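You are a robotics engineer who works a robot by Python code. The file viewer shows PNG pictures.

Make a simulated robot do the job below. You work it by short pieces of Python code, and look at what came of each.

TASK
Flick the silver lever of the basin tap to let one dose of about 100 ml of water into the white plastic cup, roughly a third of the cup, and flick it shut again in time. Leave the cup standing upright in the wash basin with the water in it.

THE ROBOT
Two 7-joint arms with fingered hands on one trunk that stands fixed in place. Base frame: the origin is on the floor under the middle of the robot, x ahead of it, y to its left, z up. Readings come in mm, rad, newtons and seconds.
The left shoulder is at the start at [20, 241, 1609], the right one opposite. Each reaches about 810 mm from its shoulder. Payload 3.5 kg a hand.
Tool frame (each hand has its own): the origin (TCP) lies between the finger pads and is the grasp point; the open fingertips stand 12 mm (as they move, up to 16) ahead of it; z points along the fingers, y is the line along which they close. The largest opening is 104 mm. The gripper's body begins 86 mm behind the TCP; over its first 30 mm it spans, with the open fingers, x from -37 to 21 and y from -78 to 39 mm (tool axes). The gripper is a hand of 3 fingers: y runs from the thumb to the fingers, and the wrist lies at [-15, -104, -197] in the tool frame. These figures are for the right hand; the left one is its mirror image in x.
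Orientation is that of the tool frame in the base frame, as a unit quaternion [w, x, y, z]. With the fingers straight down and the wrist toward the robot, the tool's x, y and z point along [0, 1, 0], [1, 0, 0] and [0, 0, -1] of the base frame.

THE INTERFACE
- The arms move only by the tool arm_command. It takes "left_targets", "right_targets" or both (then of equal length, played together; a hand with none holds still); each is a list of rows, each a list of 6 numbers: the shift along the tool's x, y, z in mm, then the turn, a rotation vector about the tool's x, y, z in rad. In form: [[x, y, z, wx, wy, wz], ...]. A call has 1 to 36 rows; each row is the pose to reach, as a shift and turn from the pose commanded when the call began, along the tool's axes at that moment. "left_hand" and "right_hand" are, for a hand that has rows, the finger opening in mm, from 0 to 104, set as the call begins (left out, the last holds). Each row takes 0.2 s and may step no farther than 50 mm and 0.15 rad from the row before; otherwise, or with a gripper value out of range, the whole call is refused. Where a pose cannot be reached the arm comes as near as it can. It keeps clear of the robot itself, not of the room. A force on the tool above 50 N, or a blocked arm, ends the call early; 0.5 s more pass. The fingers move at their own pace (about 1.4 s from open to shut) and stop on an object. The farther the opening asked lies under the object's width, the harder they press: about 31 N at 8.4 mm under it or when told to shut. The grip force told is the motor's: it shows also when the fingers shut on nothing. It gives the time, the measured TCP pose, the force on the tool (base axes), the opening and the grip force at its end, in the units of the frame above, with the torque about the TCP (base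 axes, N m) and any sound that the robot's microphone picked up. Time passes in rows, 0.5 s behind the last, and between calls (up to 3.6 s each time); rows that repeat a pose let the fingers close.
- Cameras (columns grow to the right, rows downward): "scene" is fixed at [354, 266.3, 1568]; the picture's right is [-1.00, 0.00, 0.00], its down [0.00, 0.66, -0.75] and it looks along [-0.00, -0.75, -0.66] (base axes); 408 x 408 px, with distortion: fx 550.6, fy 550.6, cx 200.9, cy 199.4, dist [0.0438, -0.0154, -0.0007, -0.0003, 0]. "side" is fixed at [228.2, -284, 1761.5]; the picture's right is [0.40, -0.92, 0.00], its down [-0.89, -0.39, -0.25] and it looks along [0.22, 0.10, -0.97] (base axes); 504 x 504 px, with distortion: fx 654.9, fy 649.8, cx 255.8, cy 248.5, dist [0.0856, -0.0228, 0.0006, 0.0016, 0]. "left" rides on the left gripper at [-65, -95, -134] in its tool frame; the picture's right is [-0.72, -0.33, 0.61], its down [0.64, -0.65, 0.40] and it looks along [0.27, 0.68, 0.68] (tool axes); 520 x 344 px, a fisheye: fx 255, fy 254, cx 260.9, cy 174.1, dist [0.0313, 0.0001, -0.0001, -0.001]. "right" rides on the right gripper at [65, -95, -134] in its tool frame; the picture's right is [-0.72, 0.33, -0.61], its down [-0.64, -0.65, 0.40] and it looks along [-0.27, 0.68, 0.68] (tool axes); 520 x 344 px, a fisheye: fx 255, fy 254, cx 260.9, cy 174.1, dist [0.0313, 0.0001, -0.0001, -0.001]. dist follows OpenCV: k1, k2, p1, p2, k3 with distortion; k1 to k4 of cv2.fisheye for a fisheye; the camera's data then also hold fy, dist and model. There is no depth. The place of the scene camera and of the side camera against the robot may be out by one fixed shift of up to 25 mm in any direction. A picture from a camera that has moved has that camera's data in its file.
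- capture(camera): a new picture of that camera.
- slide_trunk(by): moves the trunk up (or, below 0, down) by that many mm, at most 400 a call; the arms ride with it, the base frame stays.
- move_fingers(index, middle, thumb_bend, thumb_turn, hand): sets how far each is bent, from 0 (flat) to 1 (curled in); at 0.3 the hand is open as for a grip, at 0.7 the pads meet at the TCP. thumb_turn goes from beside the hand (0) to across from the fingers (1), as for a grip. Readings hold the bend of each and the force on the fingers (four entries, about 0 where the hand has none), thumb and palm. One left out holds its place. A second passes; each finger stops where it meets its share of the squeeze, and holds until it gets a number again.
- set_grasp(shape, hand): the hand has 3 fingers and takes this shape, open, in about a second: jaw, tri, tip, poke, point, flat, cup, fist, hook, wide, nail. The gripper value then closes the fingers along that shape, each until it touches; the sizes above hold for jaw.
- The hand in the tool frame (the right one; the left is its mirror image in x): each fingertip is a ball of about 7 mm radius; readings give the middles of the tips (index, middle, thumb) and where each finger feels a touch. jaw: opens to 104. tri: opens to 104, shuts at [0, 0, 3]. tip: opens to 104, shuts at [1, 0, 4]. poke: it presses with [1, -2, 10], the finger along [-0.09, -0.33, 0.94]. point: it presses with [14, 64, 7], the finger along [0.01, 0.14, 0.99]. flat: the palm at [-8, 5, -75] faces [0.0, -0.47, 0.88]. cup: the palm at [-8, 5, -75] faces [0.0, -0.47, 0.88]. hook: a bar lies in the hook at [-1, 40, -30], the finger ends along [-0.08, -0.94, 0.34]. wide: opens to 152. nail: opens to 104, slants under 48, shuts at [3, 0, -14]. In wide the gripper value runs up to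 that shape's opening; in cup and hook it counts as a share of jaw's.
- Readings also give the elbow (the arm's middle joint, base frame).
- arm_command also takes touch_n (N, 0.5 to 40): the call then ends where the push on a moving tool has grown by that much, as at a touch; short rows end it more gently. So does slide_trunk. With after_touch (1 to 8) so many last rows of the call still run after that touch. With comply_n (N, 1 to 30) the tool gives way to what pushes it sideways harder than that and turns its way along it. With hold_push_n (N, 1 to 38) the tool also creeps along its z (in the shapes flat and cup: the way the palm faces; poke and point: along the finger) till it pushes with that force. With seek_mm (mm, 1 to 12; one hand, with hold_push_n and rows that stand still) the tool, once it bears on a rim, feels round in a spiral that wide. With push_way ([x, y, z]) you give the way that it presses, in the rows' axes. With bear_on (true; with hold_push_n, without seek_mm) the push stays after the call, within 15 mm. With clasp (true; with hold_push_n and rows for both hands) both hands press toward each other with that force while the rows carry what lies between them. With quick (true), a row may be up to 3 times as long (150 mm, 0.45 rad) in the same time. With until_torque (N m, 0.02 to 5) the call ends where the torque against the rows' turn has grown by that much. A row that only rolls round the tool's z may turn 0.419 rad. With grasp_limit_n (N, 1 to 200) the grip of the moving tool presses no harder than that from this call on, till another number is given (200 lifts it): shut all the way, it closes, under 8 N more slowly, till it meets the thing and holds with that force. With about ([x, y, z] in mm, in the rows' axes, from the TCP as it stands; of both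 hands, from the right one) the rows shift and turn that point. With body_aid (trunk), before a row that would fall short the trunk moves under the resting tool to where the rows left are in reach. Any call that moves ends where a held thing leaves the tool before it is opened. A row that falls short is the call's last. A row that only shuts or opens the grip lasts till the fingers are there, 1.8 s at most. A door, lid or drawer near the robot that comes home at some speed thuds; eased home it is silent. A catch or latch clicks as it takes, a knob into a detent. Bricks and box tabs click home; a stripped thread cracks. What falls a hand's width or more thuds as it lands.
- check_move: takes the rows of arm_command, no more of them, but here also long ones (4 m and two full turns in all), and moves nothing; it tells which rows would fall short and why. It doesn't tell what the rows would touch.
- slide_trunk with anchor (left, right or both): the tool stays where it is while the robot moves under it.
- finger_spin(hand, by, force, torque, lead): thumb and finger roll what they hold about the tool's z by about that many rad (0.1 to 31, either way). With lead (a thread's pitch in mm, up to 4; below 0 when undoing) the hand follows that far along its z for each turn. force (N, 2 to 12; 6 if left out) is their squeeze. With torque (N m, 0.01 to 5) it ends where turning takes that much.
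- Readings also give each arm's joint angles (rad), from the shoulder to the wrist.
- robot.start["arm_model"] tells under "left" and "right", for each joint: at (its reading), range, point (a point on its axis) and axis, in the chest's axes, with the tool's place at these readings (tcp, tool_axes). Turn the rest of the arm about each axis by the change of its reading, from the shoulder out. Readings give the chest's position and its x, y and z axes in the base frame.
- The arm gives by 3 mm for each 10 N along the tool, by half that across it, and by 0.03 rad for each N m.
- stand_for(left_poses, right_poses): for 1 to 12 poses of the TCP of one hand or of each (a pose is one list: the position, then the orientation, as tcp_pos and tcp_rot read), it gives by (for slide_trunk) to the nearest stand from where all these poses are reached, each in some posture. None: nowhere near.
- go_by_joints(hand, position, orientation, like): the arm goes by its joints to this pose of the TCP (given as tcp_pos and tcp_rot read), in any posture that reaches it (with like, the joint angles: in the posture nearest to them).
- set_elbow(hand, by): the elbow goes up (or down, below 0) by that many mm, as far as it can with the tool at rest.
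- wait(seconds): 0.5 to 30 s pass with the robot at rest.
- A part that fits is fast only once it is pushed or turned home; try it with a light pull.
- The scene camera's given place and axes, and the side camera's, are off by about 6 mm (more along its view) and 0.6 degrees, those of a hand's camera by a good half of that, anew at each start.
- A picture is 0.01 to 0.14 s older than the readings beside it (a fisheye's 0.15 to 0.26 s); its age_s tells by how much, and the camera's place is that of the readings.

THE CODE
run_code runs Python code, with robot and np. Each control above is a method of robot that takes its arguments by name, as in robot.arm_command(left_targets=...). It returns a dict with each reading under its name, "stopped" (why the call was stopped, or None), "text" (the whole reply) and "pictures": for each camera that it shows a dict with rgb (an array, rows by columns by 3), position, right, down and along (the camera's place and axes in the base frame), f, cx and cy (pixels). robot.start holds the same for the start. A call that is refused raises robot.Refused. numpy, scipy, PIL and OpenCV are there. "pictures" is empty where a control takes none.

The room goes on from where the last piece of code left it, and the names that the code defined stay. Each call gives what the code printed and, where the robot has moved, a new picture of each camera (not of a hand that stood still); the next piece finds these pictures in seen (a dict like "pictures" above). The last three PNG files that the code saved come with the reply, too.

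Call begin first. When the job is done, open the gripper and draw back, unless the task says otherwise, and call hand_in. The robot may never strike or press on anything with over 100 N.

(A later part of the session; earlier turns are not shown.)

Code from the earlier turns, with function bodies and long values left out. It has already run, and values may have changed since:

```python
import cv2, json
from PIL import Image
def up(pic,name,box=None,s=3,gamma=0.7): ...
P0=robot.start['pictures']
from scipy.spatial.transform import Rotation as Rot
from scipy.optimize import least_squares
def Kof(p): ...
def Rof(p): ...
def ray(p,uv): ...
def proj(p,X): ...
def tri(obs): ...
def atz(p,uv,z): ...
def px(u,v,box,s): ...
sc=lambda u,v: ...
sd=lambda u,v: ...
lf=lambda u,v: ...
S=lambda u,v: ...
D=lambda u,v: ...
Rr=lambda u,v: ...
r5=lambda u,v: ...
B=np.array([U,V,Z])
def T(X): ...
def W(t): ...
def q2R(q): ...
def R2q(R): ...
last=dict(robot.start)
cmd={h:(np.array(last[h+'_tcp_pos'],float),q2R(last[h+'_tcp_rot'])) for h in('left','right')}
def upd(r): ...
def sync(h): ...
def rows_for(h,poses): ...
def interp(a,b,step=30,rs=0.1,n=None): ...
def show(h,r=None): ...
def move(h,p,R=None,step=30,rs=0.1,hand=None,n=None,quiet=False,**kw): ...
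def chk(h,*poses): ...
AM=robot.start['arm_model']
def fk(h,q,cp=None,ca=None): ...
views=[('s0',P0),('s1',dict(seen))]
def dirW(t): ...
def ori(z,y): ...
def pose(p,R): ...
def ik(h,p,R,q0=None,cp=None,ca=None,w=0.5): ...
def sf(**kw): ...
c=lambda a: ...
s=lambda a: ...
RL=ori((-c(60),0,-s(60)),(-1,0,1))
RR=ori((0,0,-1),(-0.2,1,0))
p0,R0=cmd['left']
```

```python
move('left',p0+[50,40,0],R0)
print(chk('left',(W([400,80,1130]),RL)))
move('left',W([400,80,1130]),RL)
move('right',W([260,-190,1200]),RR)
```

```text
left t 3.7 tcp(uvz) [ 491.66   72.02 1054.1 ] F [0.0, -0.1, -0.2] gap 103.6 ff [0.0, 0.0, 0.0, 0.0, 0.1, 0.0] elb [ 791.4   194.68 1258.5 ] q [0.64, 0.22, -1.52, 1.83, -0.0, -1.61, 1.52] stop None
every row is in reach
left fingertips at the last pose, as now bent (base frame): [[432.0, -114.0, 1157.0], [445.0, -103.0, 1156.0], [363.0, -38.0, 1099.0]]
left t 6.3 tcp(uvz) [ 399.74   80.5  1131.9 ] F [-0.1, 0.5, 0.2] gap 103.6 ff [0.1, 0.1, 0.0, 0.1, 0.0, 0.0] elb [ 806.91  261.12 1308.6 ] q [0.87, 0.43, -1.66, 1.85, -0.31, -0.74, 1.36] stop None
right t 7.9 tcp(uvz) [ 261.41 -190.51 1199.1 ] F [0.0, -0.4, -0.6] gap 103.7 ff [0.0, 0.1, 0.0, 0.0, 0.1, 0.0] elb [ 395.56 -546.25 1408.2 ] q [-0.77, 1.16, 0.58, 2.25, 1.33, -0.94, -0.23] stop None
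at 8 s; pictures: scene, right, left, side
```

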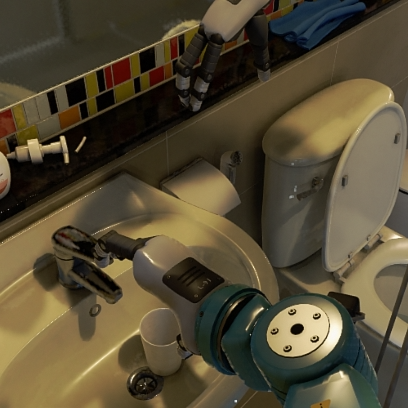

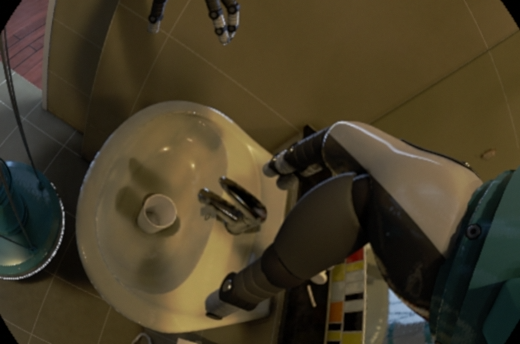

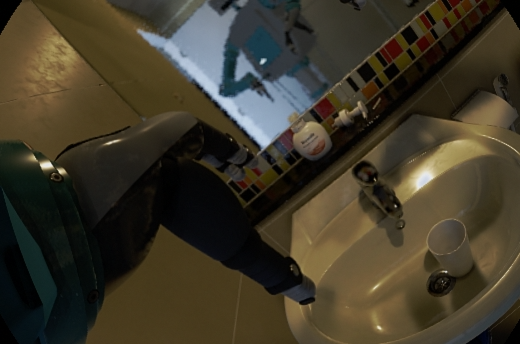

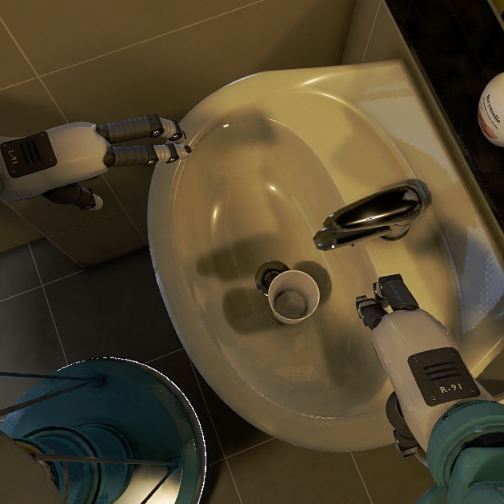

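```python
views.append(('s2',dict(seen)))
print(chk('left',(W([370,55,1130]),RL)))
move('left',W([370,55,1130]),RL)
r=upd(robot.slide_trunk(by=-100));sync('left');sync('right');show('left');show('right')
r=upd(robot.slide_trunk(by=-70,anchor='both'));sync('left');sync('right');show('left');show('right');print(r['text'][-200:])
```

```text
every row is in reach
left fingertips at the last pose, as now bent (base frame): [[436.0, -153.0, 1157.0], [449.0, -142.0, 1156.0], [367.0, -77.0, 1099.0]]
left t 8.8 tcp(uvz) [ 369.58   55.9  1130.5 ] F [-0.7, -0.1, 0.0] gap 103.6 ff [0.0, 0.0, 0.0, 0.0, 0.0, 0.1] elb [ 771.69  241.78 1305.6 ] q [0.88, 0.3, -1.66, 1.75, -0.28, -0.77, 1.36] stop None
left t 10.5 tcp(uvz) [ 370.5    55.13 1030.8 ] F [-0.1, 0.4, -0.6] gap 103.6 ff [0.0, 0.0, 0.0, 0.0, 0.0, 0.1] elb [ 822.69  158.48 1124.7 ] q [0.39, 0.21, -1.09, 1.78, -0.1, -0.68, 0.57] stop None
right t 10.5 tcp(uvz) [ 261.33 -189.59 1100.6 ] F [0.1, -1.5, 0.7] gap 103.7 ff [0.0, 0.0, 0.1, 0.1, 0.1, 0.0] elb [ 412.35 -530.65 1262.5 ] q [-0.58, 0.99, 0.54, 2.27, 1.28, -1.13, -0.29] stop None
left t 12.2 tcp(uvz) [ 370.43   55.62 1030.9 ] F [-0.2, -0.1, -1.1] gap 103.6 ff [0.1, 0.0, 0.0, 0.0, 0.1, 0.1] elb [ 804.66  168.96 1064.1 ] q [0.48, 0.21, -1.07, 1.98, -0.01, -0.92, 0.54] stop None
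right t 12.2 tcp(uvz) [ 261.55 -189.66 1100.6 ] F [-0.1, -0.3, -0.2] gap 103.7 ff [0.0, 0.0, 0.0, 0.1, 0.1, 0.0] elb [ 395.98 -526.02 1205.5 ] q [-0.56, 1.04, 0.77, 2.36, 1.44, -1.3, -0.2] stop None
ght_elbow: [-23.3, -508.2, 1205.5]
trunk travel left (down, up): [-424.0, 330.0]
chest position: [17.5, 0.3, 1330.4]
chest axes: [[0.9988, 0.0, -0.0491], [0.0, 1.0, -0.0001], [0.0491, 0.0001, 0.9988]]
at 12 s; pictures: scene, right, left, side
```

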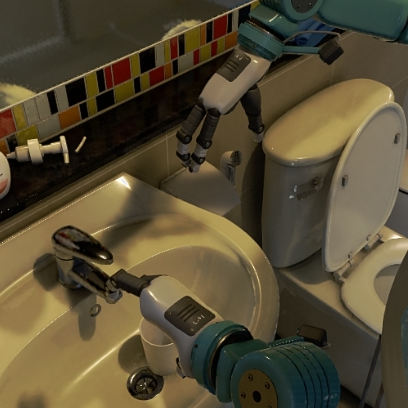

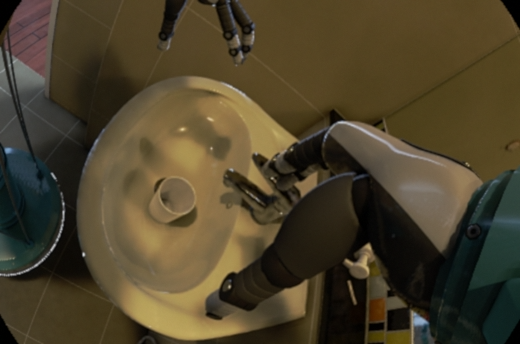

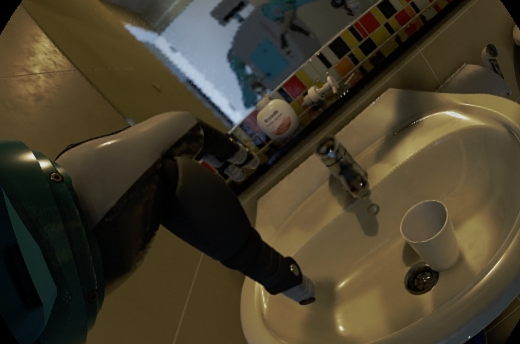

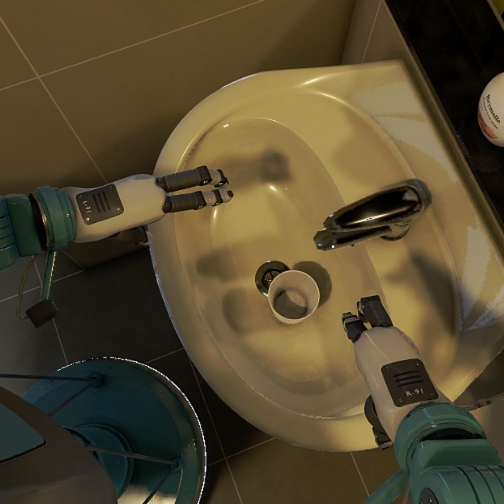

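```python
views.append(('s3',dict(seen)))
CAM={'right':np.array([65,-95,-134.]),'left':np.array([-65,-95,-134.])}
def report(h,p,R):
    q,e=ik(h,p,R);pts,_,_=fk(h,q)
    print('cam',T(p+R@CAM[h]),'wrist',T(pts[5]),'elbow',T(pts[3]),'thumb',T(p+R@[0,-65,5]),'fing',T(p+R@[0,65,5]),'q',q,'e',round(e,1))
R1=ori((-0.15,c(35),-s(35)),(0,0,1));p1=W([190,-120,1020])
report('right',p1,R1);print(chk('right',(p1,R1)))
R2=ori((-0.15,c(25),-s(25)),(0,0,1));p2=W([180,-110,980])
report('right',p2,R2);print(chk('right',(p1,R1),(p2,R2)))
```

```text
cam [ 283.52 -269.85 1017.77] wrist [ 215.13 -340.71 1045.92] elbow [ 493.5  -369.34 1040.21] thumb [ 195.9  -152.22  963.63] fing [ 182.62  -79.68 1070.7 ] q [-0.1   0.23  0.69  1.66  1.85 -1.26 -1.46] e 0.0
every row is in reach
right fingertips at the last pose, as now bent (base frame): [[434.0, -339.0, 1065.0], [445.0, -353.0, 1065.0], [382.0, -383.0, 969.0]]
cam [ 270.49 -258.66  949.7 ] wrist [ 201.54 -332.26  967.62] elbow [ 472.87 -324.58 1035.93] thumb [ 183.69 -132.32  918.86] fing [ 174.82  -78.72 1036.96] q [ 0.07  0.17  0.77  1.29  1.92 -1.46 -1.74] e 0.0
every row is in reach
right fingertips at the last pose, as now bent (base frame): [[441.0, -344.0, 1030.0], [452.0, -357.0, 1031.0], [404.0, -378.0, 924.0]]
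at 12 s; pictures: scene, side
```

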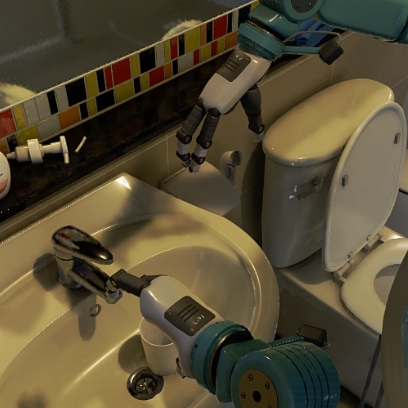

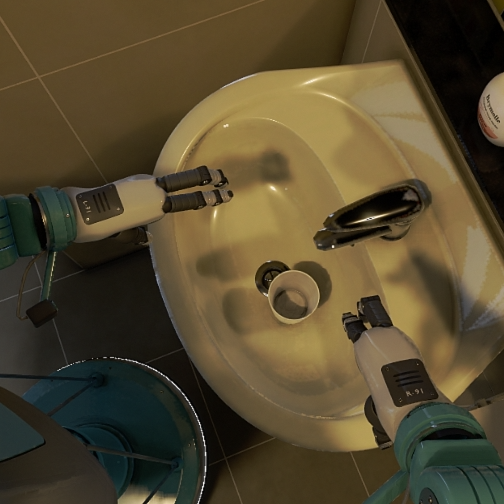

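```python
r=move('right',p1,R1)
def snap(name,cams=('right','left','side','scene')):
    d={k:robot.capture(camera=k)['pictures'][k] for k in cams};views.append((name,d));return d
d=snap('s4')
up(d['right'],'a.png',(0,40,330,300),3.5)
```

```text
right t 14.6 tcp(uvz) [ 189.71 -119.81 1018.6 ] F [0.2, -0.1, -0.1] gap 103.7 ff [0.0, 0.0, 0.0, 0.0, 0.0, 0.0] elb [ 484.95 -406.32 1053.3 ] q [-0.19, 0.36, 0.57, 1.65, 2.02, -1.1, -1.53] stop None
at 15 s; pictures: scene, right, side, a.png
```

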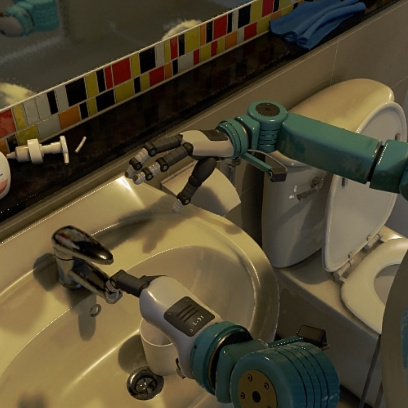

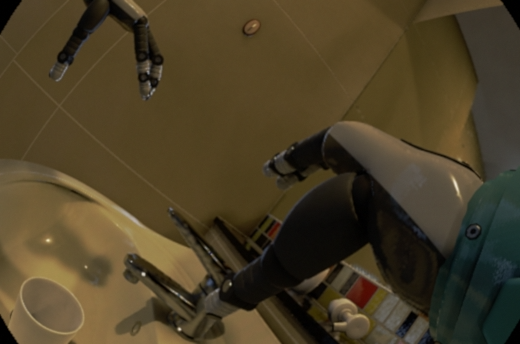

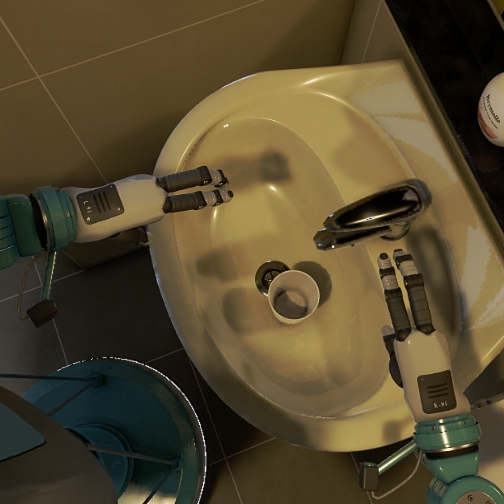

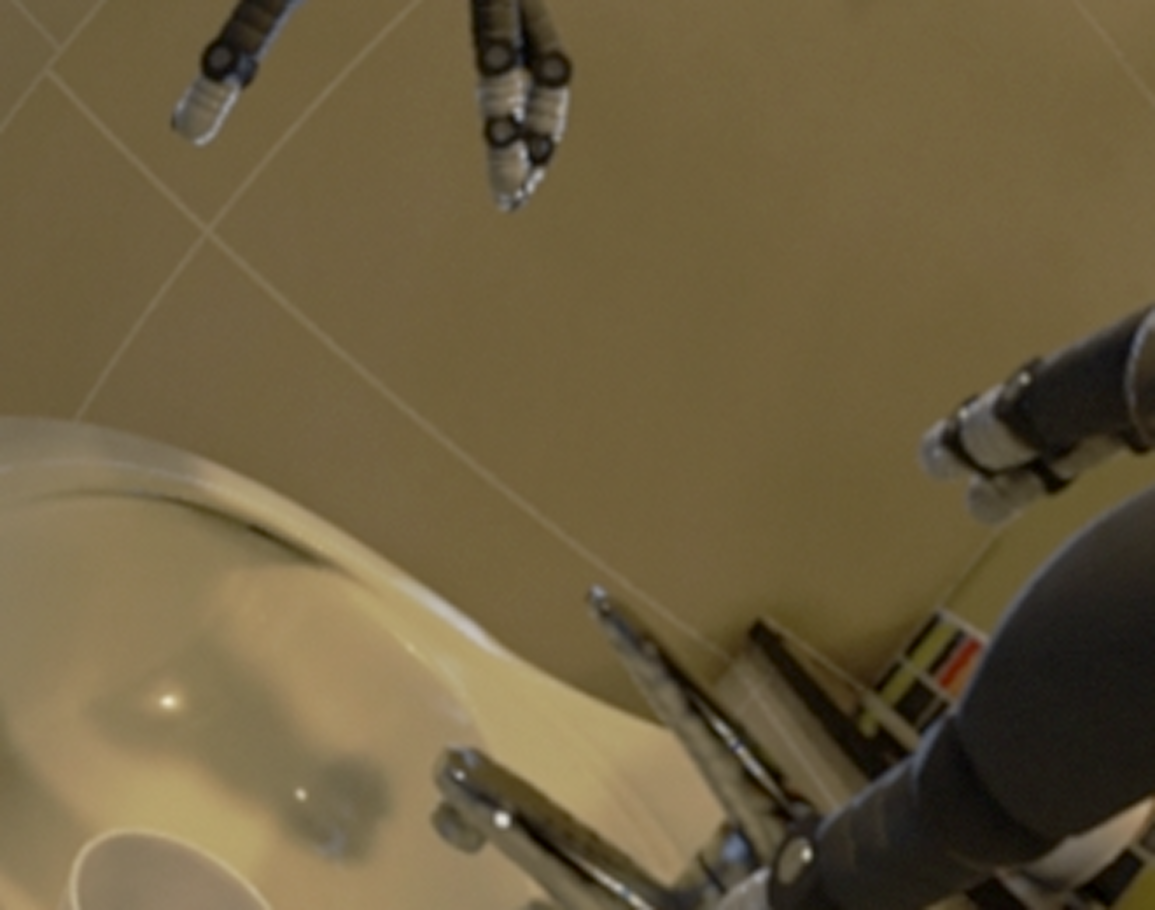

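```python
def rect(p,name,ax,val,r1,r2,sc_=4,gamma=0.7,grid=20,save=True):
    # ax: 'v' -> picture (u,z); 'z' -> picture (v,u) ; 'u' -> (v,z)
    a=np.arange(r1[0],r1[1],1/sc_);b=np.arange(r2[1],r2[0],-1/sc_)
    A,Bb=np.meshgrid(a,b);C=np.full(A.shape,float(val))
    t={'v':(A,C,Bb),'z':(Bb,A,C),'u':(C,A,Bb)}[ax]
    X=W(np.stack(t,-1).reshape(-1,3));cc=(X-p['position'])@Rof(p).T
    if p['model']=='fisheye': uv=proj(p,X)
    else:
        x=cc[:,0]/cc[:,2];y=cc[:,1]/cc[:,2];rr=x*x+y*y;k=p['dist'];g=1+k[0]*rr+k[1]*rr*rr
        uv=np.c_[p['f']*(x*g+2*k[2]*x*y+k[3]*(rr+2*x*x))+p['cx'],p['fy']*(y*g+k[2]*(rr+2*y*y)+2*k[3]*x*y)+p['cy']]
    uv=uv.reshape(A.shape+(2,)).astype(np.float32)
    im=cv2.remap((255*(p['rgb']/255.)**gamma).astype(np.uint8),uv[...,0],uv[...,1],cv2.INTER_CUBIC)
    if grid:
        ov=im.copy()
        for g in range(int(np.ceil(r1[0]/grid))*grid,int(r1[1]),grid):
            x=int((g-r1[0])*sc_);cv2.line(ov,(x,0),(x,im.shape[0]),(0,255,255),1);cv2.putText(im,str(g),(x+2,12),0,0.45,(255,255,255),1);cv2.putText(ov,str(g),(x+2,12),0,0.45,(255,255,255),1)
        for g in range(int(np.ceil(r2[0]/grid))*grid,int(r2[1]),grid):
            y=int((r2[1]-g)*sc_);cv2.line(ov,(0,y),(im.shape[1],y),(0,255,255),1);cv2.putText(im,str(g),(2,y-2),0,0.45,(255,255,255),1);cv2.putText(ov,str(g),(2,y-2),0,0.45,(255,255,255),1)
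        im=cv2.addWeighted(im,0.75,ov,0.25,0)
    if save: Image.fromarray(im).save(name)
    return im
R2=ori((-0.1,c(33),-s(33)),(0,0,1));p2=W([170,-90,965])
report('right',p2,R2);print(chk('right',(p2,R2)))
rect(d['right'],'a.png','v',0,(60,300),(800,1020))
```

```text
cam [ 253.97 -245.25  957.78] wrist [ 181.39 -312.53  984.17] elbow [ 448.08 -365.89 1050.3 ] thumb [ 173.67 -120.81  907.66] fing [ 165.33  -50.85 1016.92] q [ 0.01  0.35  0.48  1.29  2.04 -1.24 -1.75] e 0.0
every row is in reach
right fingertips at the last pose, as now bent (base frame): [[467.0, -331.0, 1011.0], [478.0, -344.0, 1011.0], [420.0, -376.0, 913.0]]
at 15 s; pictures: scene, side, a.png
```

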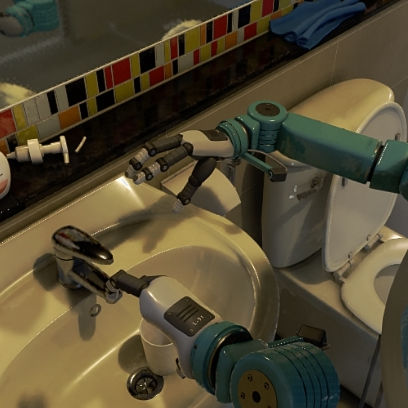

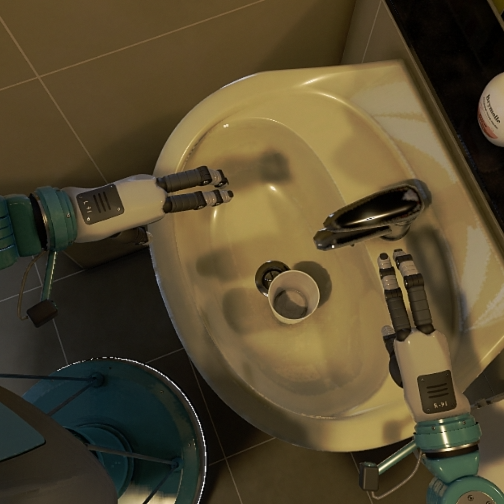

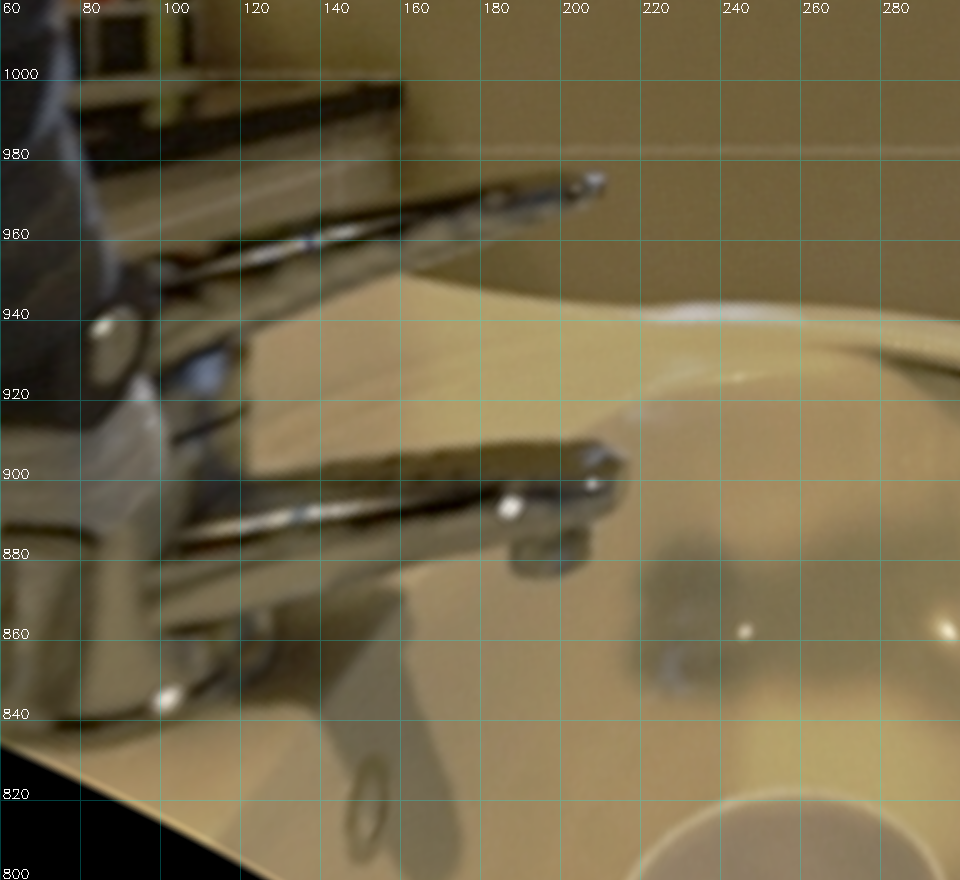

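```python
R2=ori((-0.1,c(33),-s(33)),(0,0,1));p2=W([180,-100,955])
r=move('right',p2,R2,step=20)
d=snap('s5',('right',))
rect(d['right'],'a.png','v',-3,(60,320),(720,1000))
```

```text
right t 15.9 tcp(uvz) [ 177.64 -102.28  953.3 ] F [-0.5, -0.1, 0.3] gap 103.7 ff [0.0, 0.0, 0.0, 0.1, 0.1, 0.0] elb [ 457.41 -371.16 1049.6 ] q [-0.01, 0.34, 0.5, 1.26, 2.05, -1.27, -1.8] stop None
at 16 s; pictures: scene, right, side, a.png
```

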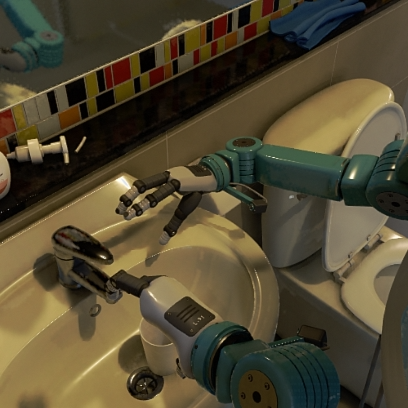

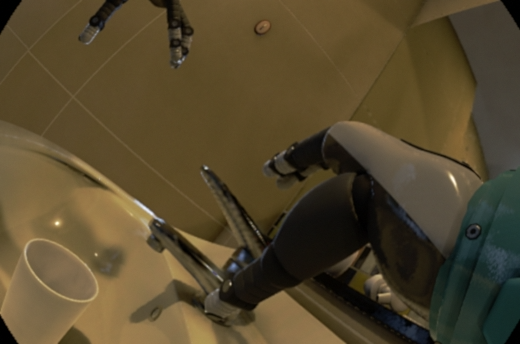

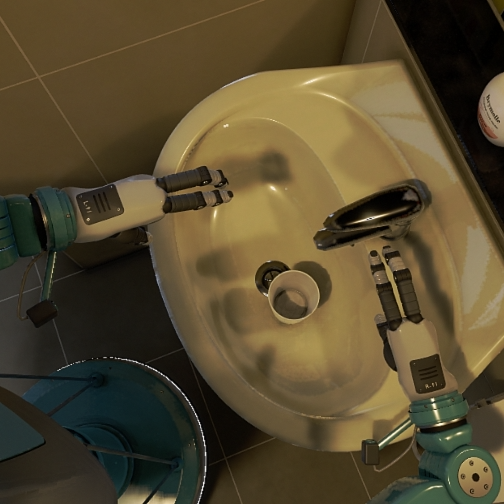

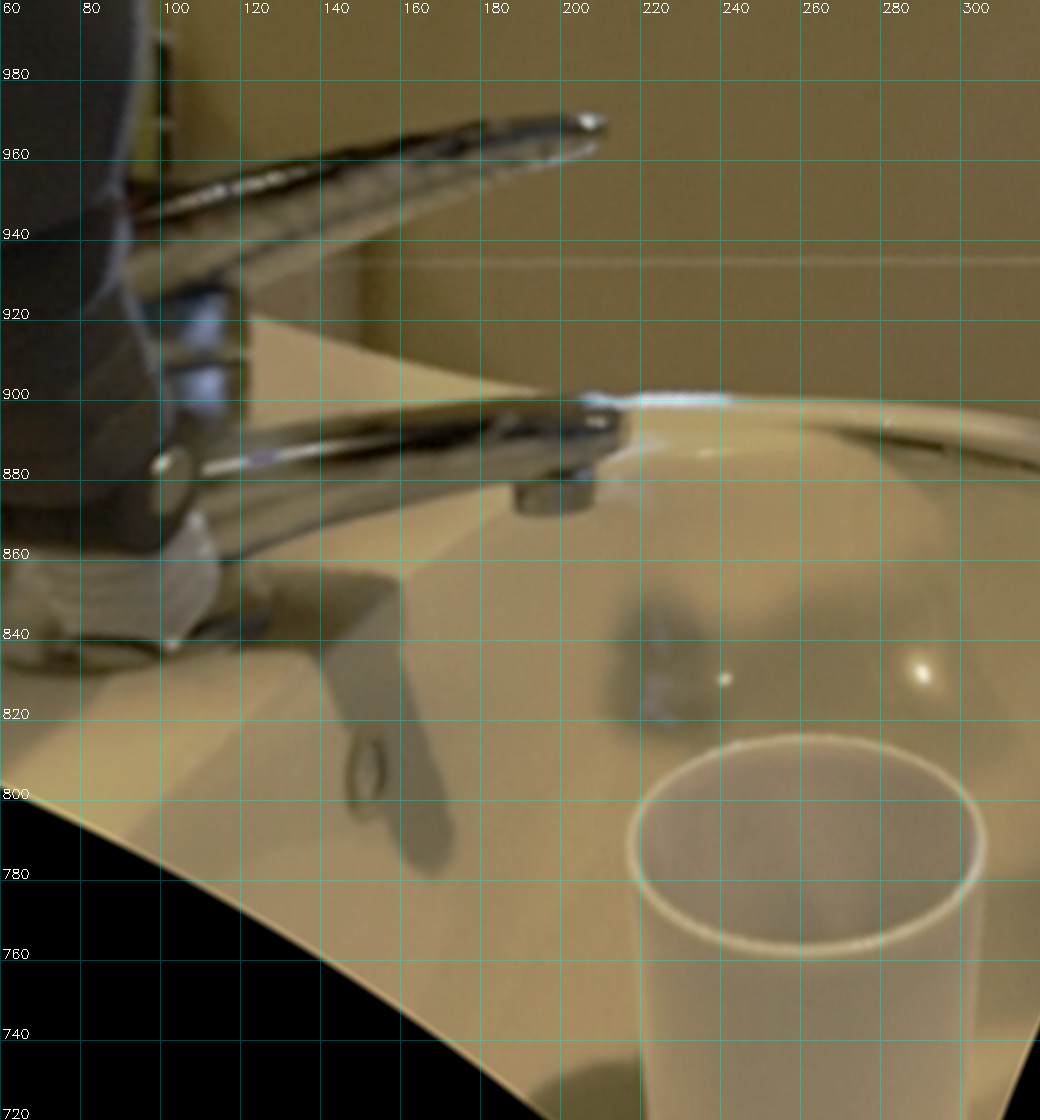

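```python
for sec in (0.5,0.5,0.5,0.5,1,1,1,1,2,2,2):
    r=upd(robot.wait(seconds=sec));print(sec,r['t'],r['right_ft_force'],r['right_torque'],r['left_ft_force'],r['right_tcp_pos'])
print(r['text'])
r=robot.capture(camera='right');print(r['text'],r.keys())
d=snap('s5b',('right','left'))
rect(d['right'],'a.png','v',-3,(60,320),(720,1000))
```

```text
0.5 16.4 [-0.6, 0.4, -0.9] [0.03, 0.01, -0.01] [0.0, -0.2, -0.2] [429.6, -360.0, 953.3]
0.5 16.9 [0.6, -0.7, -0.9] [0.03, 0.02, 0.0] [-0.1, 0.4, 0.1] [429.6, -360.2, 953.3]
0.5 17.4 [-0.1, -0.2, -0.3] [0.02, -0.03, 0.0] [-0.9, -0.7, 0.0] [429.7, -360.1, 953.3]
0.5 17.9 [0.7, 0.5, 0.4] [0.03, 0.0, 0.03] [0.1, 0.7, 0.1] [429.7, -360.1, 953.3]
1 18.9 [-0.5, -0.2, -0.4] [0.03, 0.01, -0.02] [0.5, -0.1, -0.4] [429.7, -360.1, 953.3]
1 19.9 [-0.3, -0.4, -0.8] [0.01, 0.03, 0.0] [0.4, 0.2, 0.4] [429.7, -360.1, 953.3]
1 20.9 [0.7, -1.0, -0.5] [-0.02, -0.02, -0.01] [0.4, -0.2, 0.7] [429.7, -360.1, 953.3]
1 21.9 [-0.1, -0.3, -0.3] [0.02, -0.03, 0.0] [0.4, 0.3, 0.5] [429.7, -360.1, 953.3]
2 23.9 [-0.1, 0.1, -0.9] [0.03, -0.02, 0.0] [-0.7, -0.3, -0.3] [429.7, -360.1, 953.3]
2 25.9 [0.7, 0.6, -0.4] [-0.02, -0.01, -0.01] [0.7, 0.3, -0.4] [429.7, -360.1, 953.3]
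2 27.9 [0.8, -0.5, -0.5] [-0.01, 0.0, 0.03] [0.5, 0.2, -0.1] [429.7, -360.1, 953.3]
t: 27.9
left_tcp_pos: [403.2, -111.3, 1031.1]
left_tcp_rot: [0.239, 0.89, 0.375, 0.101]
left_ft_force: [0.5, 0.2, -0.1]
left_mean force: [0.13, -0.01, -0.15]
left_torque: [0.0, 0.02, 0.02]
left_finger_gap: 103.6
left_grip_force: 0.0
left_shape: jaw
left_bend: [0.3, 0.3, 0.3, 0.97]
left_finger forces: [0.0, 0.1, 0.0, 0.1, 0.1, 0.1]
left_fingertips: [[-6.2, 58.1, 2.7], [12.1, 58.6, 4.1], [0.2, -58.9, 3.3]]
left_joint angles: [0.483, 0.206, -1.068, 1.977, -0.012, -0.915, 0.536]
left_elbow: [177.1, 279.1, 1063.5]
right_tcp_pos: [429.7, -360.1, 953.3]
right_tcp_rot: [0.209, 0.383, 0.789, 0.433]
right_ft_force: [0.8, -0.5, -0.5]
right_mean force: [0.14, -0.02, -0.13]
right_torque: [-0.01, 0.0, 0.03]
right_finger_gap: 103.7
right_grip_force: 0.0
right_shape: jaw
right_bend: [0.3, 0.3, 0.3, 0.97]
right_finger forces: [0.0, 0.0, 0.0, 0.1, 0.0, 0.0]
right_fingertips: [[6.0, 58.1, 3.0], [-11.1, 58.9, 3.4], [0.0, -59.3, 2.0]]
right_joint angles: [-0.016, 0.342, 0.503, 1.262, 2.051, -1.265, -1.792]
right_elbow: [44.6, -353.3, 1048.5]
trunk travel left (down, up): [-424.0, 330.0]
chest position: [17.8, 0.2, 1330.4]
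chest axes: [[0.9988, 0.0, -0.0493], [0.0, 1.0, 0.0], [0.0493, 0.0, 0.9988]]
taken dict_keys(['stopped', 'text', 'taken', 'pictures'])
at 28 s; pictures: scene, side, a.png
```

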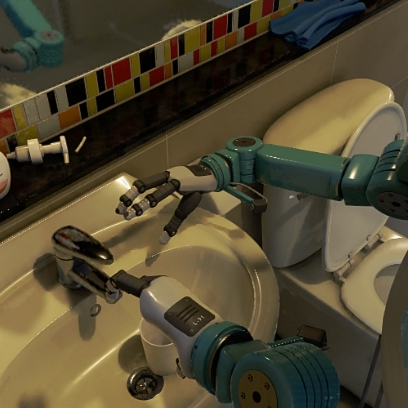

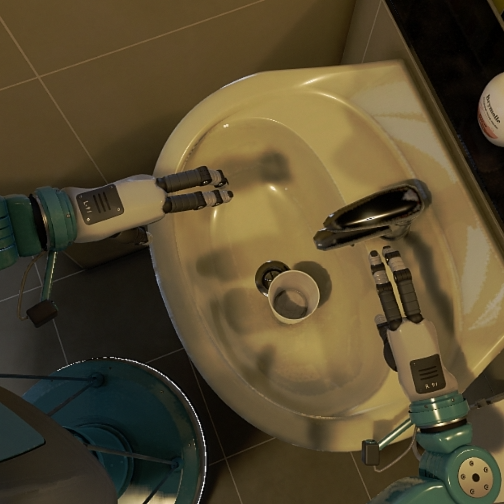

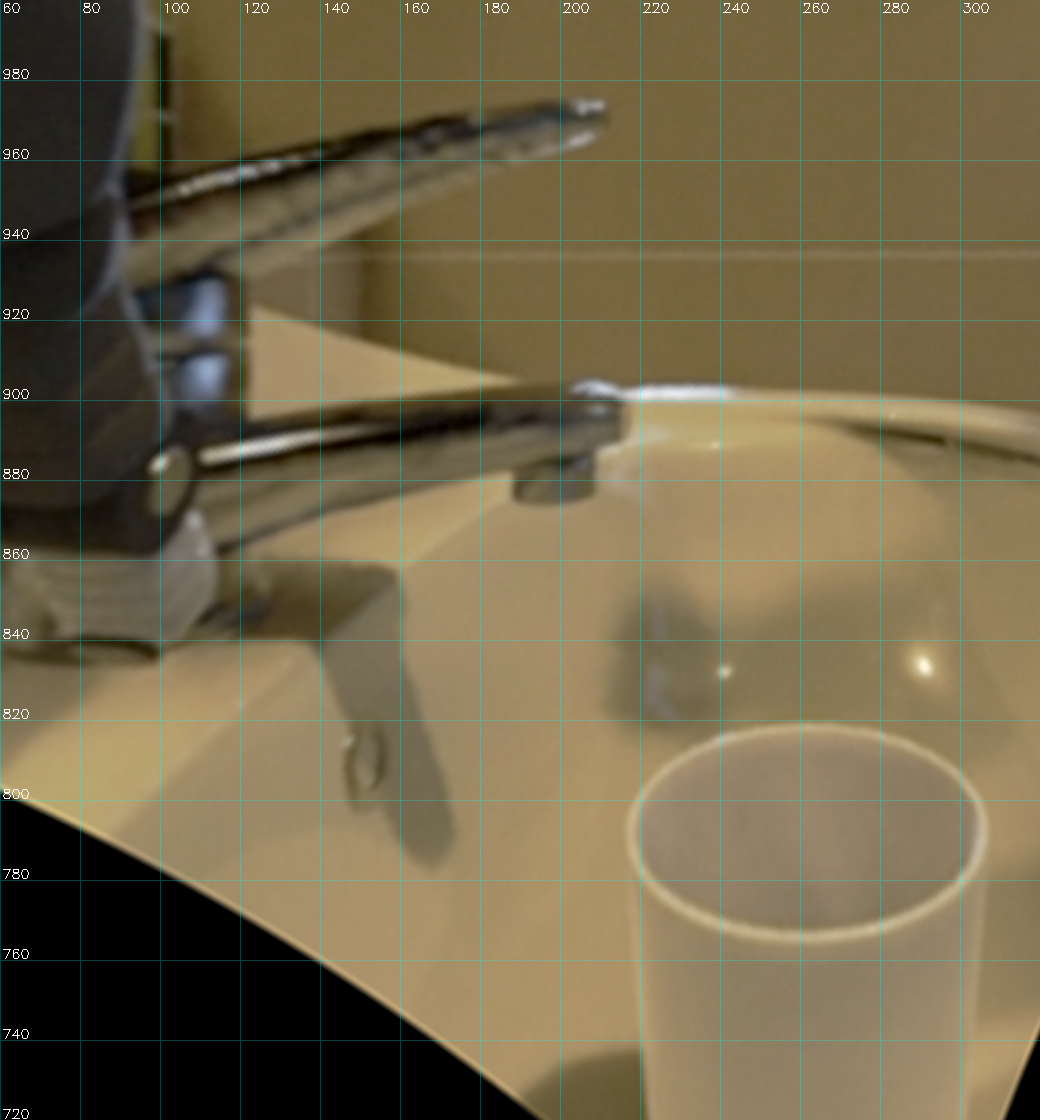

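```python
for sec in (0.5,1,2):
    a=[]
    for i in range(8 if sec<2 else 4):
        r=upd(robot.wait(seconds=sec));a.append(r['right_mean force'])
    a=np.array(a);print(sec,a[:,2],a.std(0))
VW=dict(views)
ims=[rect(VW[n][k],'', 'z',828,(-110,10),(200,320),3,save=False) for n,k in [('s0','right'),('s1','right'),('s3','right'),('s5b','right'),('s0','left'),('s3','left'),('s0','side'),('s0','scene')]]
Image.fromarray(np.vstack([np.hstack(ims[:4]),np.hstack(ims[4:])])).save('a.png')
```

```text
0.5 [ 0.   -0.07 -0.24  0.14 -0.29  0.15  0.15  0.24] [0.18 0.19 0.18]
1 [-0.2  -0.01  0.13  0.11 -0.16 -0.12  0.02 -0.18] [0.16 0.2  0.12]
2 [ 0.07 -0.03 -0.09 -0.16] [0.05 0.05 0.08]
at 48 s; pictures: scene, side, a.png
```

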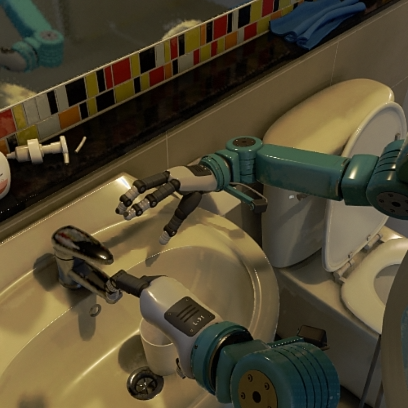

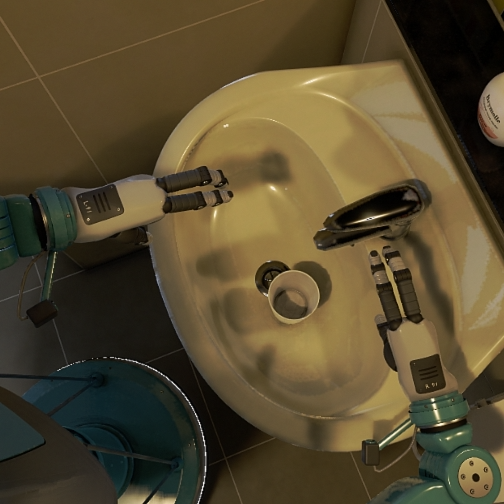

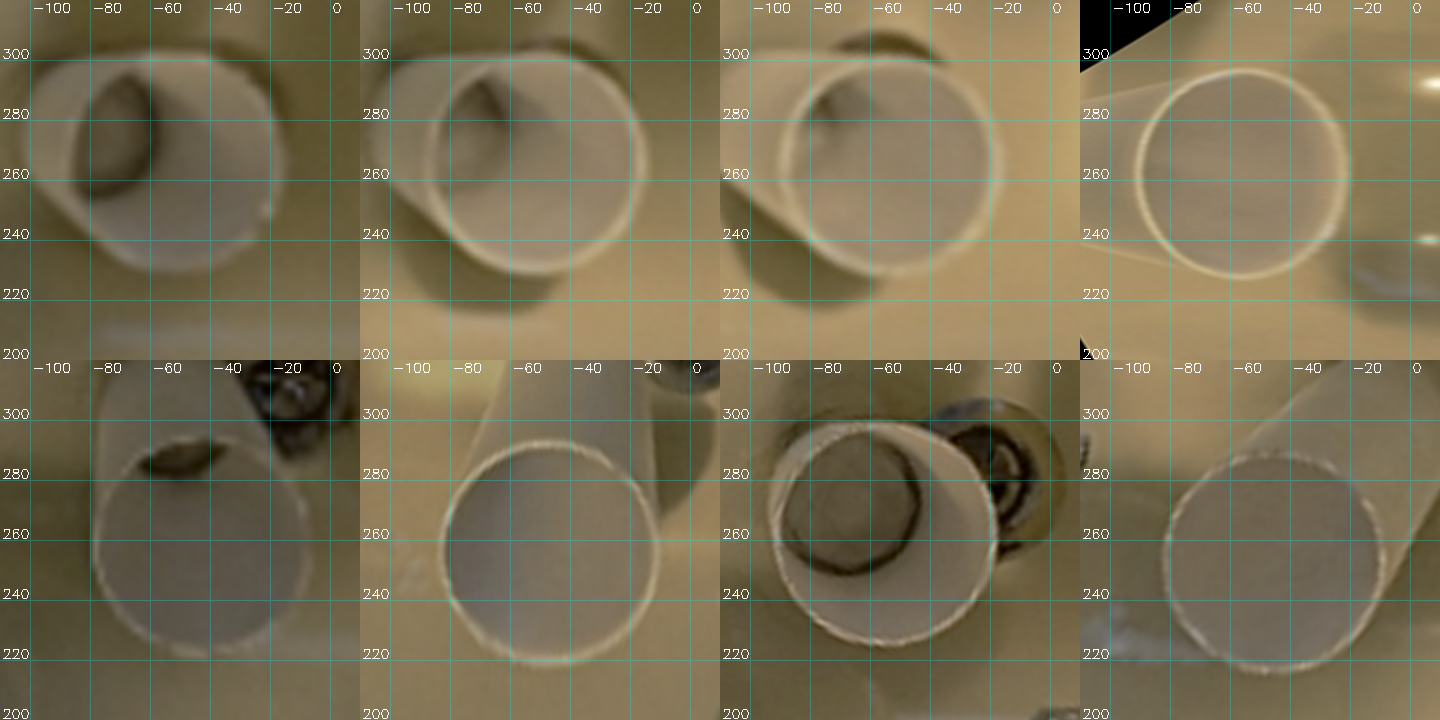

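```python
def zdir(yaw,pitch): # yaw 0: pointing -u ; yaw>0: pointing toward +v
    return (-c(yaw)*c(pitch),s(yaw)*c(pitch),-s(pitch))
out=[]
for yaw in (0,-20,-40):
  for pitch in (0,15,30):
    o=[]
    for nm,y in (('up',(0,0,-1)),('down',(0,0,1))):
        R=ori(zdir(yaw,pitch),y)
        o.append(nm+' '+sf(left_poses=[pose(W([198,0,970]),R),pose(W([190,0,1000]),R),pose(W([240,0,975]),R)]))
    print('L yaw',yaw,'pitch',pitch,o)
for yaw in (45,70,90,110):
  o=[]
  for pitch in (35,50,65):
    R=ori(zdir(yaw,pitch),(-s(yaw),-c(yaw),0))
    o.append(str(pitch)+' '+sf(right_poses=[pose(W([260,-51,805]),R),pose(W([205,0,820]),R)]))
  print('R yaw',yaw,o)
```

```text
L yaw 0 pitch 0 ['up by: -200.0', 'down by: None']
L yaw 0 pitch 15 ['up by: -300.0', 'down by: -400.0']
L yaw 0 pitch 30 ['up by: None', 'down by: -400.0']
L yaw -20 pitch 0 ['up by: -200.0', 'down by: -300.0']
L yaw -20 pitch 15 ['up by: -300.0', 'down by: -300.0']
L yaw -20 pitch 30 ['up by: None', 'down by: -200.0']
L yaw -40 pitch 0 ['up by: -300.0', 'down by: -400.0']
L yaw -40 pitch 15 ['up by: -300.0', 'down by: -400.0']
L yaw -40 pitch 30 ['up by: -300.0', 'down by: -300.0']
R yaw 45 ['35 by: -100.0', '50 by: -100.0', '65 by: -100.0']
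R yaw 70 ['35 by: -100.0', '50 by: 0.0', '65 by: 0.0']
R yaw 90 ['35 by: -100.0', '50 by: 0.0', '65 by: 0.0']
R yaw 110 ['35 by: -100.0', '50 by: -100.0', '65 by: 0.0']
at 48 s; pictures: scene, side
```

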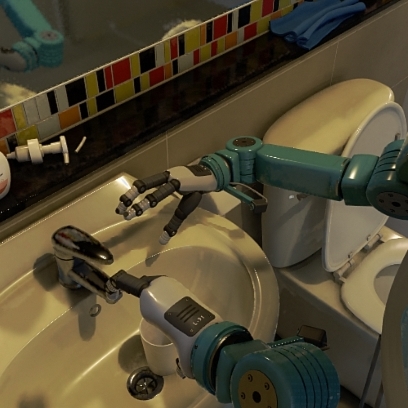

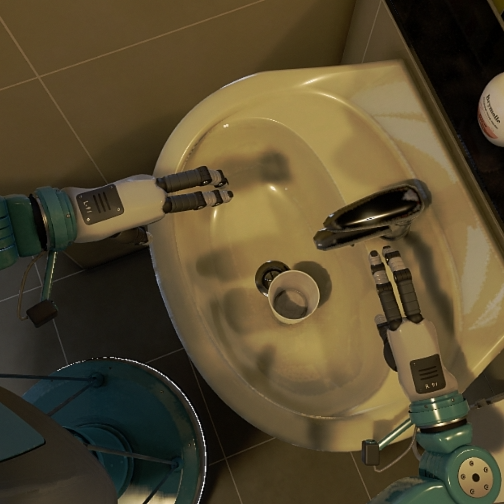

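```python
def Rgrip(yaw,pitch): return ori(zdir(yaw,pitch),(-s(yaw),-c(yaw),0))
RG=Rgrip(82,42)
pa=W([210,-130,1010]);pb=W([255,-130,960])
report('right',pb,RG);report('right',W([260,-51,800]),RG)
print(chk('right',(pa,R2),(pb,RG)))
for ps in interp((pa,R2),(pb,RG),n=4): report('right',*ps)
S2=lambda u,v:(VW['s3']['scene'],(u,v))
print('lid top/tank',[T(atz(*S2(u,v),z)).round().tolist() for z in (750,850) for u,v in [(385,100),(330,120),(280,150)]])
```

```text
cam [ 356.88 -172.32 1097.97] wrist [ 380.16 -270.59 1080.77] elbow [ 658.43 -274.31 1050.86] thumb [ 318.85 -117.27  956.65] fing [ 190.12 -135.37  956.65] q [-0.28 -0.38  0.67  2.27  0.57 -0.98  0.3 ] e 0.0
cam [361.88 -93.32 937.97] wrist [ 385.16 -191.58  920.78] elbow [ 567.45 -369.03 1037.51] thumb [323.85 -38.27 796.65] fing [195.12 -56.37 796.65] q [-0.29  0.12 -0.01  1.58  2.78  0.27 -1.52] e 0.0
every row is in reach
right fingertips at the last pose, as now bent (base frame): [[395.0, -368.0, 961.0], [388.0, -375.0, 948.0], [321.0, -278.0, 957.0]]
cam [ 337.88 -260.6  1020.91] wrist [ 278.94 -344.23 1025.66] elbow [ 549.25 -412.2  1051.25] thumb [ 249.46 -156.37  944.98] fing [ 191.78  -95.51 1044.32] q [-0.35  0.21  0.58  1.81  1.96 -0.91 -1.26] e 0.0
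cam [ 364.03 -230.39 1046.86] wrist [ 328.16 -325.69 1035.7 ] elbow [ 605.55 -362.57 1041.91] thumb [ 280.81 -146.51  944.47] fing [ 182.83 -105.63 1019.49] q [-0.35 -0.04  0.67  1.99  1.52 -0.84 -0.75] e 0.0
cam [ 370.09 -199.36 1074.64] wrist [ 363.14 -299.8  1055.76] elbow [ 640.15 -261.17 1044.95] thumb [ 304.59 -132.77  949.26] fing [ 181.63 -119.65  989.35] q [-0.19 -0.38  0.86  2.15  1.02 -1.03 -0.34] e 0.0
cam [ 356.88 -172.32 1097.97] wrist [ 380.16 -270.59 1080.77] elbow [ 658.43 -274.31 1050.86] thumb [ 318.85 -117.27  956.65] fing [ 190.12 -135.37  956.65] q [-0.28 -0.38  0.67  2.27  0.57 -0.98  0.3 ] e 0.0
lid top/tank [[93.0, -1037.0, 750.0], [41.0, -846.0, 750.0], [30.0, -645.0, 750.0], [163.0, -875.0, 850.0], [118.0, -707.0, 850.0], [108.0, -531.0, 850.0]]
at 48 s; pictures: scene, side
```

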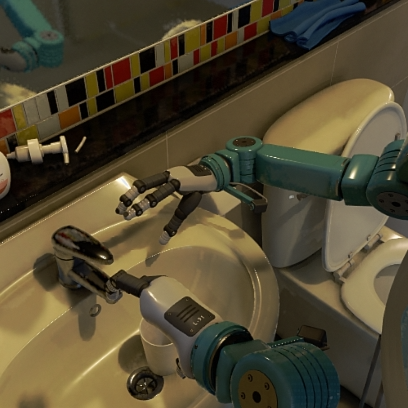

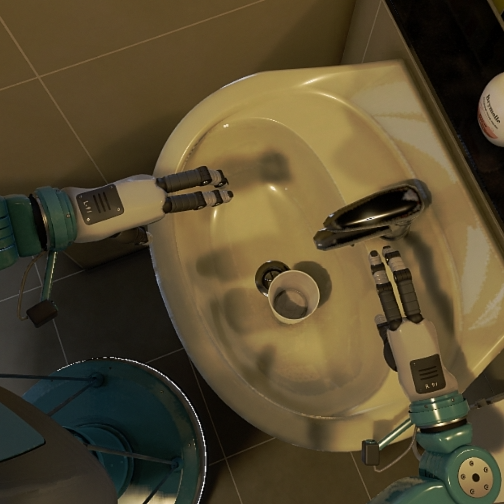

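```python
RG=Rgrip(65,52)
pa=W([220,-130,1000]);pb=W([275,-95,930])
report('right',pb,RG);report('right',W([260,-51,803]),RG);report('right',W([210,0,808]),RG)
print(chk('right',(pa,R2),(pb,RG),(W([260,-51,803]),RG),(W([210,0,808]),RG)))
for ps in interp((pa,R2),(pb,RG),n=4): report('right',*ps)
p,R=cmd['left'];report('left',p,R)
```

```text
cam [ 374.32  -83.2  1075.61] wrist [ 425.92 -171.68 1076.15] elbow [ 676.17 -295.79 1058.47] thumb [332.61 -64.74 926.06] fing [ 214.79 -119.68  926.06] q [-0.4  -0.33  0.17  2.25  2.73  0.86 -1.98] e 0.0
cam [359.32 -39.2  948.61] wrist [ 410.92 -127.68  949.15] elbow [ 643.64 -247.72 1048.  ] thumb [317.61 -20.74 799.06] fing [199.79 -75.68 799.06] q [-0.2  -0.38  0.31  1.66  2.5   0.45 -1.78] e 0.0
cam [309.32  11.8  953.61] wrist [360.92 -76.68 954.15] elbow [ 594.2  -201.6  1045.36] thumb [267.61  30.26 804.06] fing [149.79 -24.68 804.06] q [ 0.05 -0.38  0.39  1.47  2.43  0.48 -1.78] e 0.0
every row is in reach
right fingertips at the last pose, as now bent (base frame): [[505.0, -317.0, 808.0], [493.0, -322.0, 797.0], [460.0, -209.0, 805.0]]
cam [ 361.94 -240.48 1006.14] wrist [ 310.91 -329.11 1011.79] elbow [ 580.41 -395.76 1047.4 ] thumb [ 263.99 -145.32  930.  ] fing [ 201.49  -89.25 1029.25] q [-0.38  0.1   0.57  1.86  1.9  -0.83 -1.31] e 0.0
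cam [ 394.56 -185.58 1030.11] wrist [ 375.96 -286.07 1023.19] elbow [ 654.47 -275.75 1049.12] thumb [ 297.99 -122.    924.86] fing [194.31 -95.77 998.78] q [-0.27 -0.37  0.75  2.06  1.3  -0.84 -0.85] e 0.0
cam [ 397.98 -129.97 1056.23] wrist [ 416.09 -230.41 1047.49] elbow [ 614.8  -426.45 1068.03] thumb [321.52 -93.82 924.73] fing [ 198.06 -107.29  963.15] q [-0.56  0.14  0.08  2.2   2.74  0.51 -1.76] e 0.0
cam [ 374.32  -83.2  1075.61] wrist [ 425.92 -171.68 1076.15] elbow [ 676.17 -295.79 1058.47] thumb [332.61 -64.74 926.06] fing [ 214.79 -119.68  926.06] q [-0.4  -0.33  0.17  2.25  2.73  0.86 -1.98] e 0.0
cam [ 519.55   -9.78 1099.38] wrist [ 559.67   70.17 1149.37] elbow [ 804.84  173.9  1062.87] thumb [424.19  55.43 994.03] fing [ 311.66   55.82 1059.12] q [ 0.48  0.2  -1.07  1.98 -0.01 -0.92  0.54] e 0.0
at 48 s; pictures: scene, side
```

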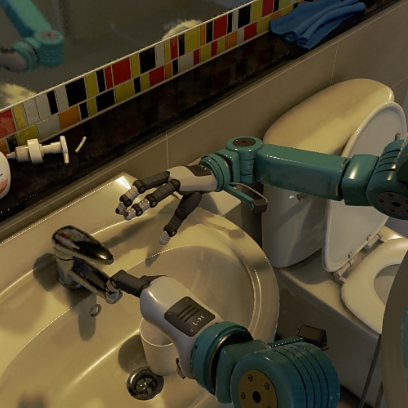

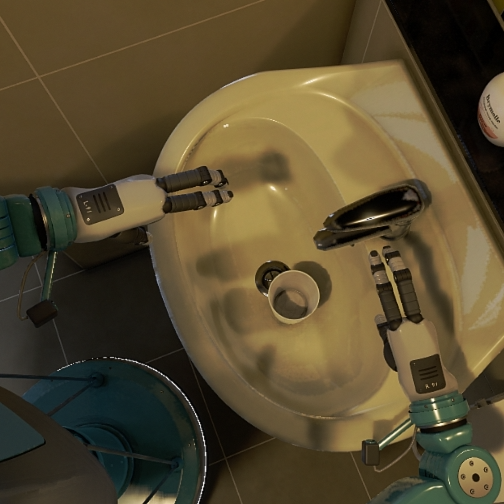

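```python
RL=ori((-c(60),0,-s(60)),(-1,0,1))
print(chk('left',(W([380,125,1060]),RL)))
move('left',W([380,125,1060]),RL)
move('right',pa,R2,step=25)
move('right',pb,RG,step=25,rs=0.08)
upd(robot.wait(seconds=0.5))
d=snap('s6')
ims=[rect(d[k],'', 'z',826,(-110,40),(170,320),4,save=False) for k in ('right','left')]
Image.fromarray(np.hstack(ims)).save('a.png')
```

```text
every row is in reach
left fingertips at the last pose, as now bent (base frame): [[478.0, -97.0, 1086.0], [491.0, -86.0, 1085.0], [410.0, -21.0, 1028.0]]
left t 48.9 tcp(uvz) [ 381.31  127.33 1059.5 ] F [-0.3, -0.6, 0.0] gap 103.6 ff [0.0, 0.1, 0.0, 0.1, 0.0, 0.0] elb [ 820.51  228.19 1089.9 ] q [0.6, 0.37, -0.98, 2.03, 0.23, -0.88, 0.48] stop None
right t 50.0 tcp(uvz) [ 219.07 -132.05  999.4 ] F [-0.1, -0.7, 0.4] gap 103.7 ff [0.0, 0.0, 0.0, 0.0, 0.0, 0.1] elb [ 503.16 -410.93 1056.3 ] q [-0.24, 0.33, 0.57, 1.61, 2.09, -1.2, -1.63] stop None
right t 55.1 tcp(uvz) [274.67 -94.89 929.1 ] F [-0.6, 0.4, -0.6] gap 103.7 ff [0.0, 0.0, 0.1, 0.1, 0.1, 0.1] elb [ 549.12 -420.87 1055.2 ] q [-0.39, 0.3, -0.2, 2.24, 2.62, 1.18, -1.27] stop None
at 56 s; pictures: scene, right, left, side, a.png
```

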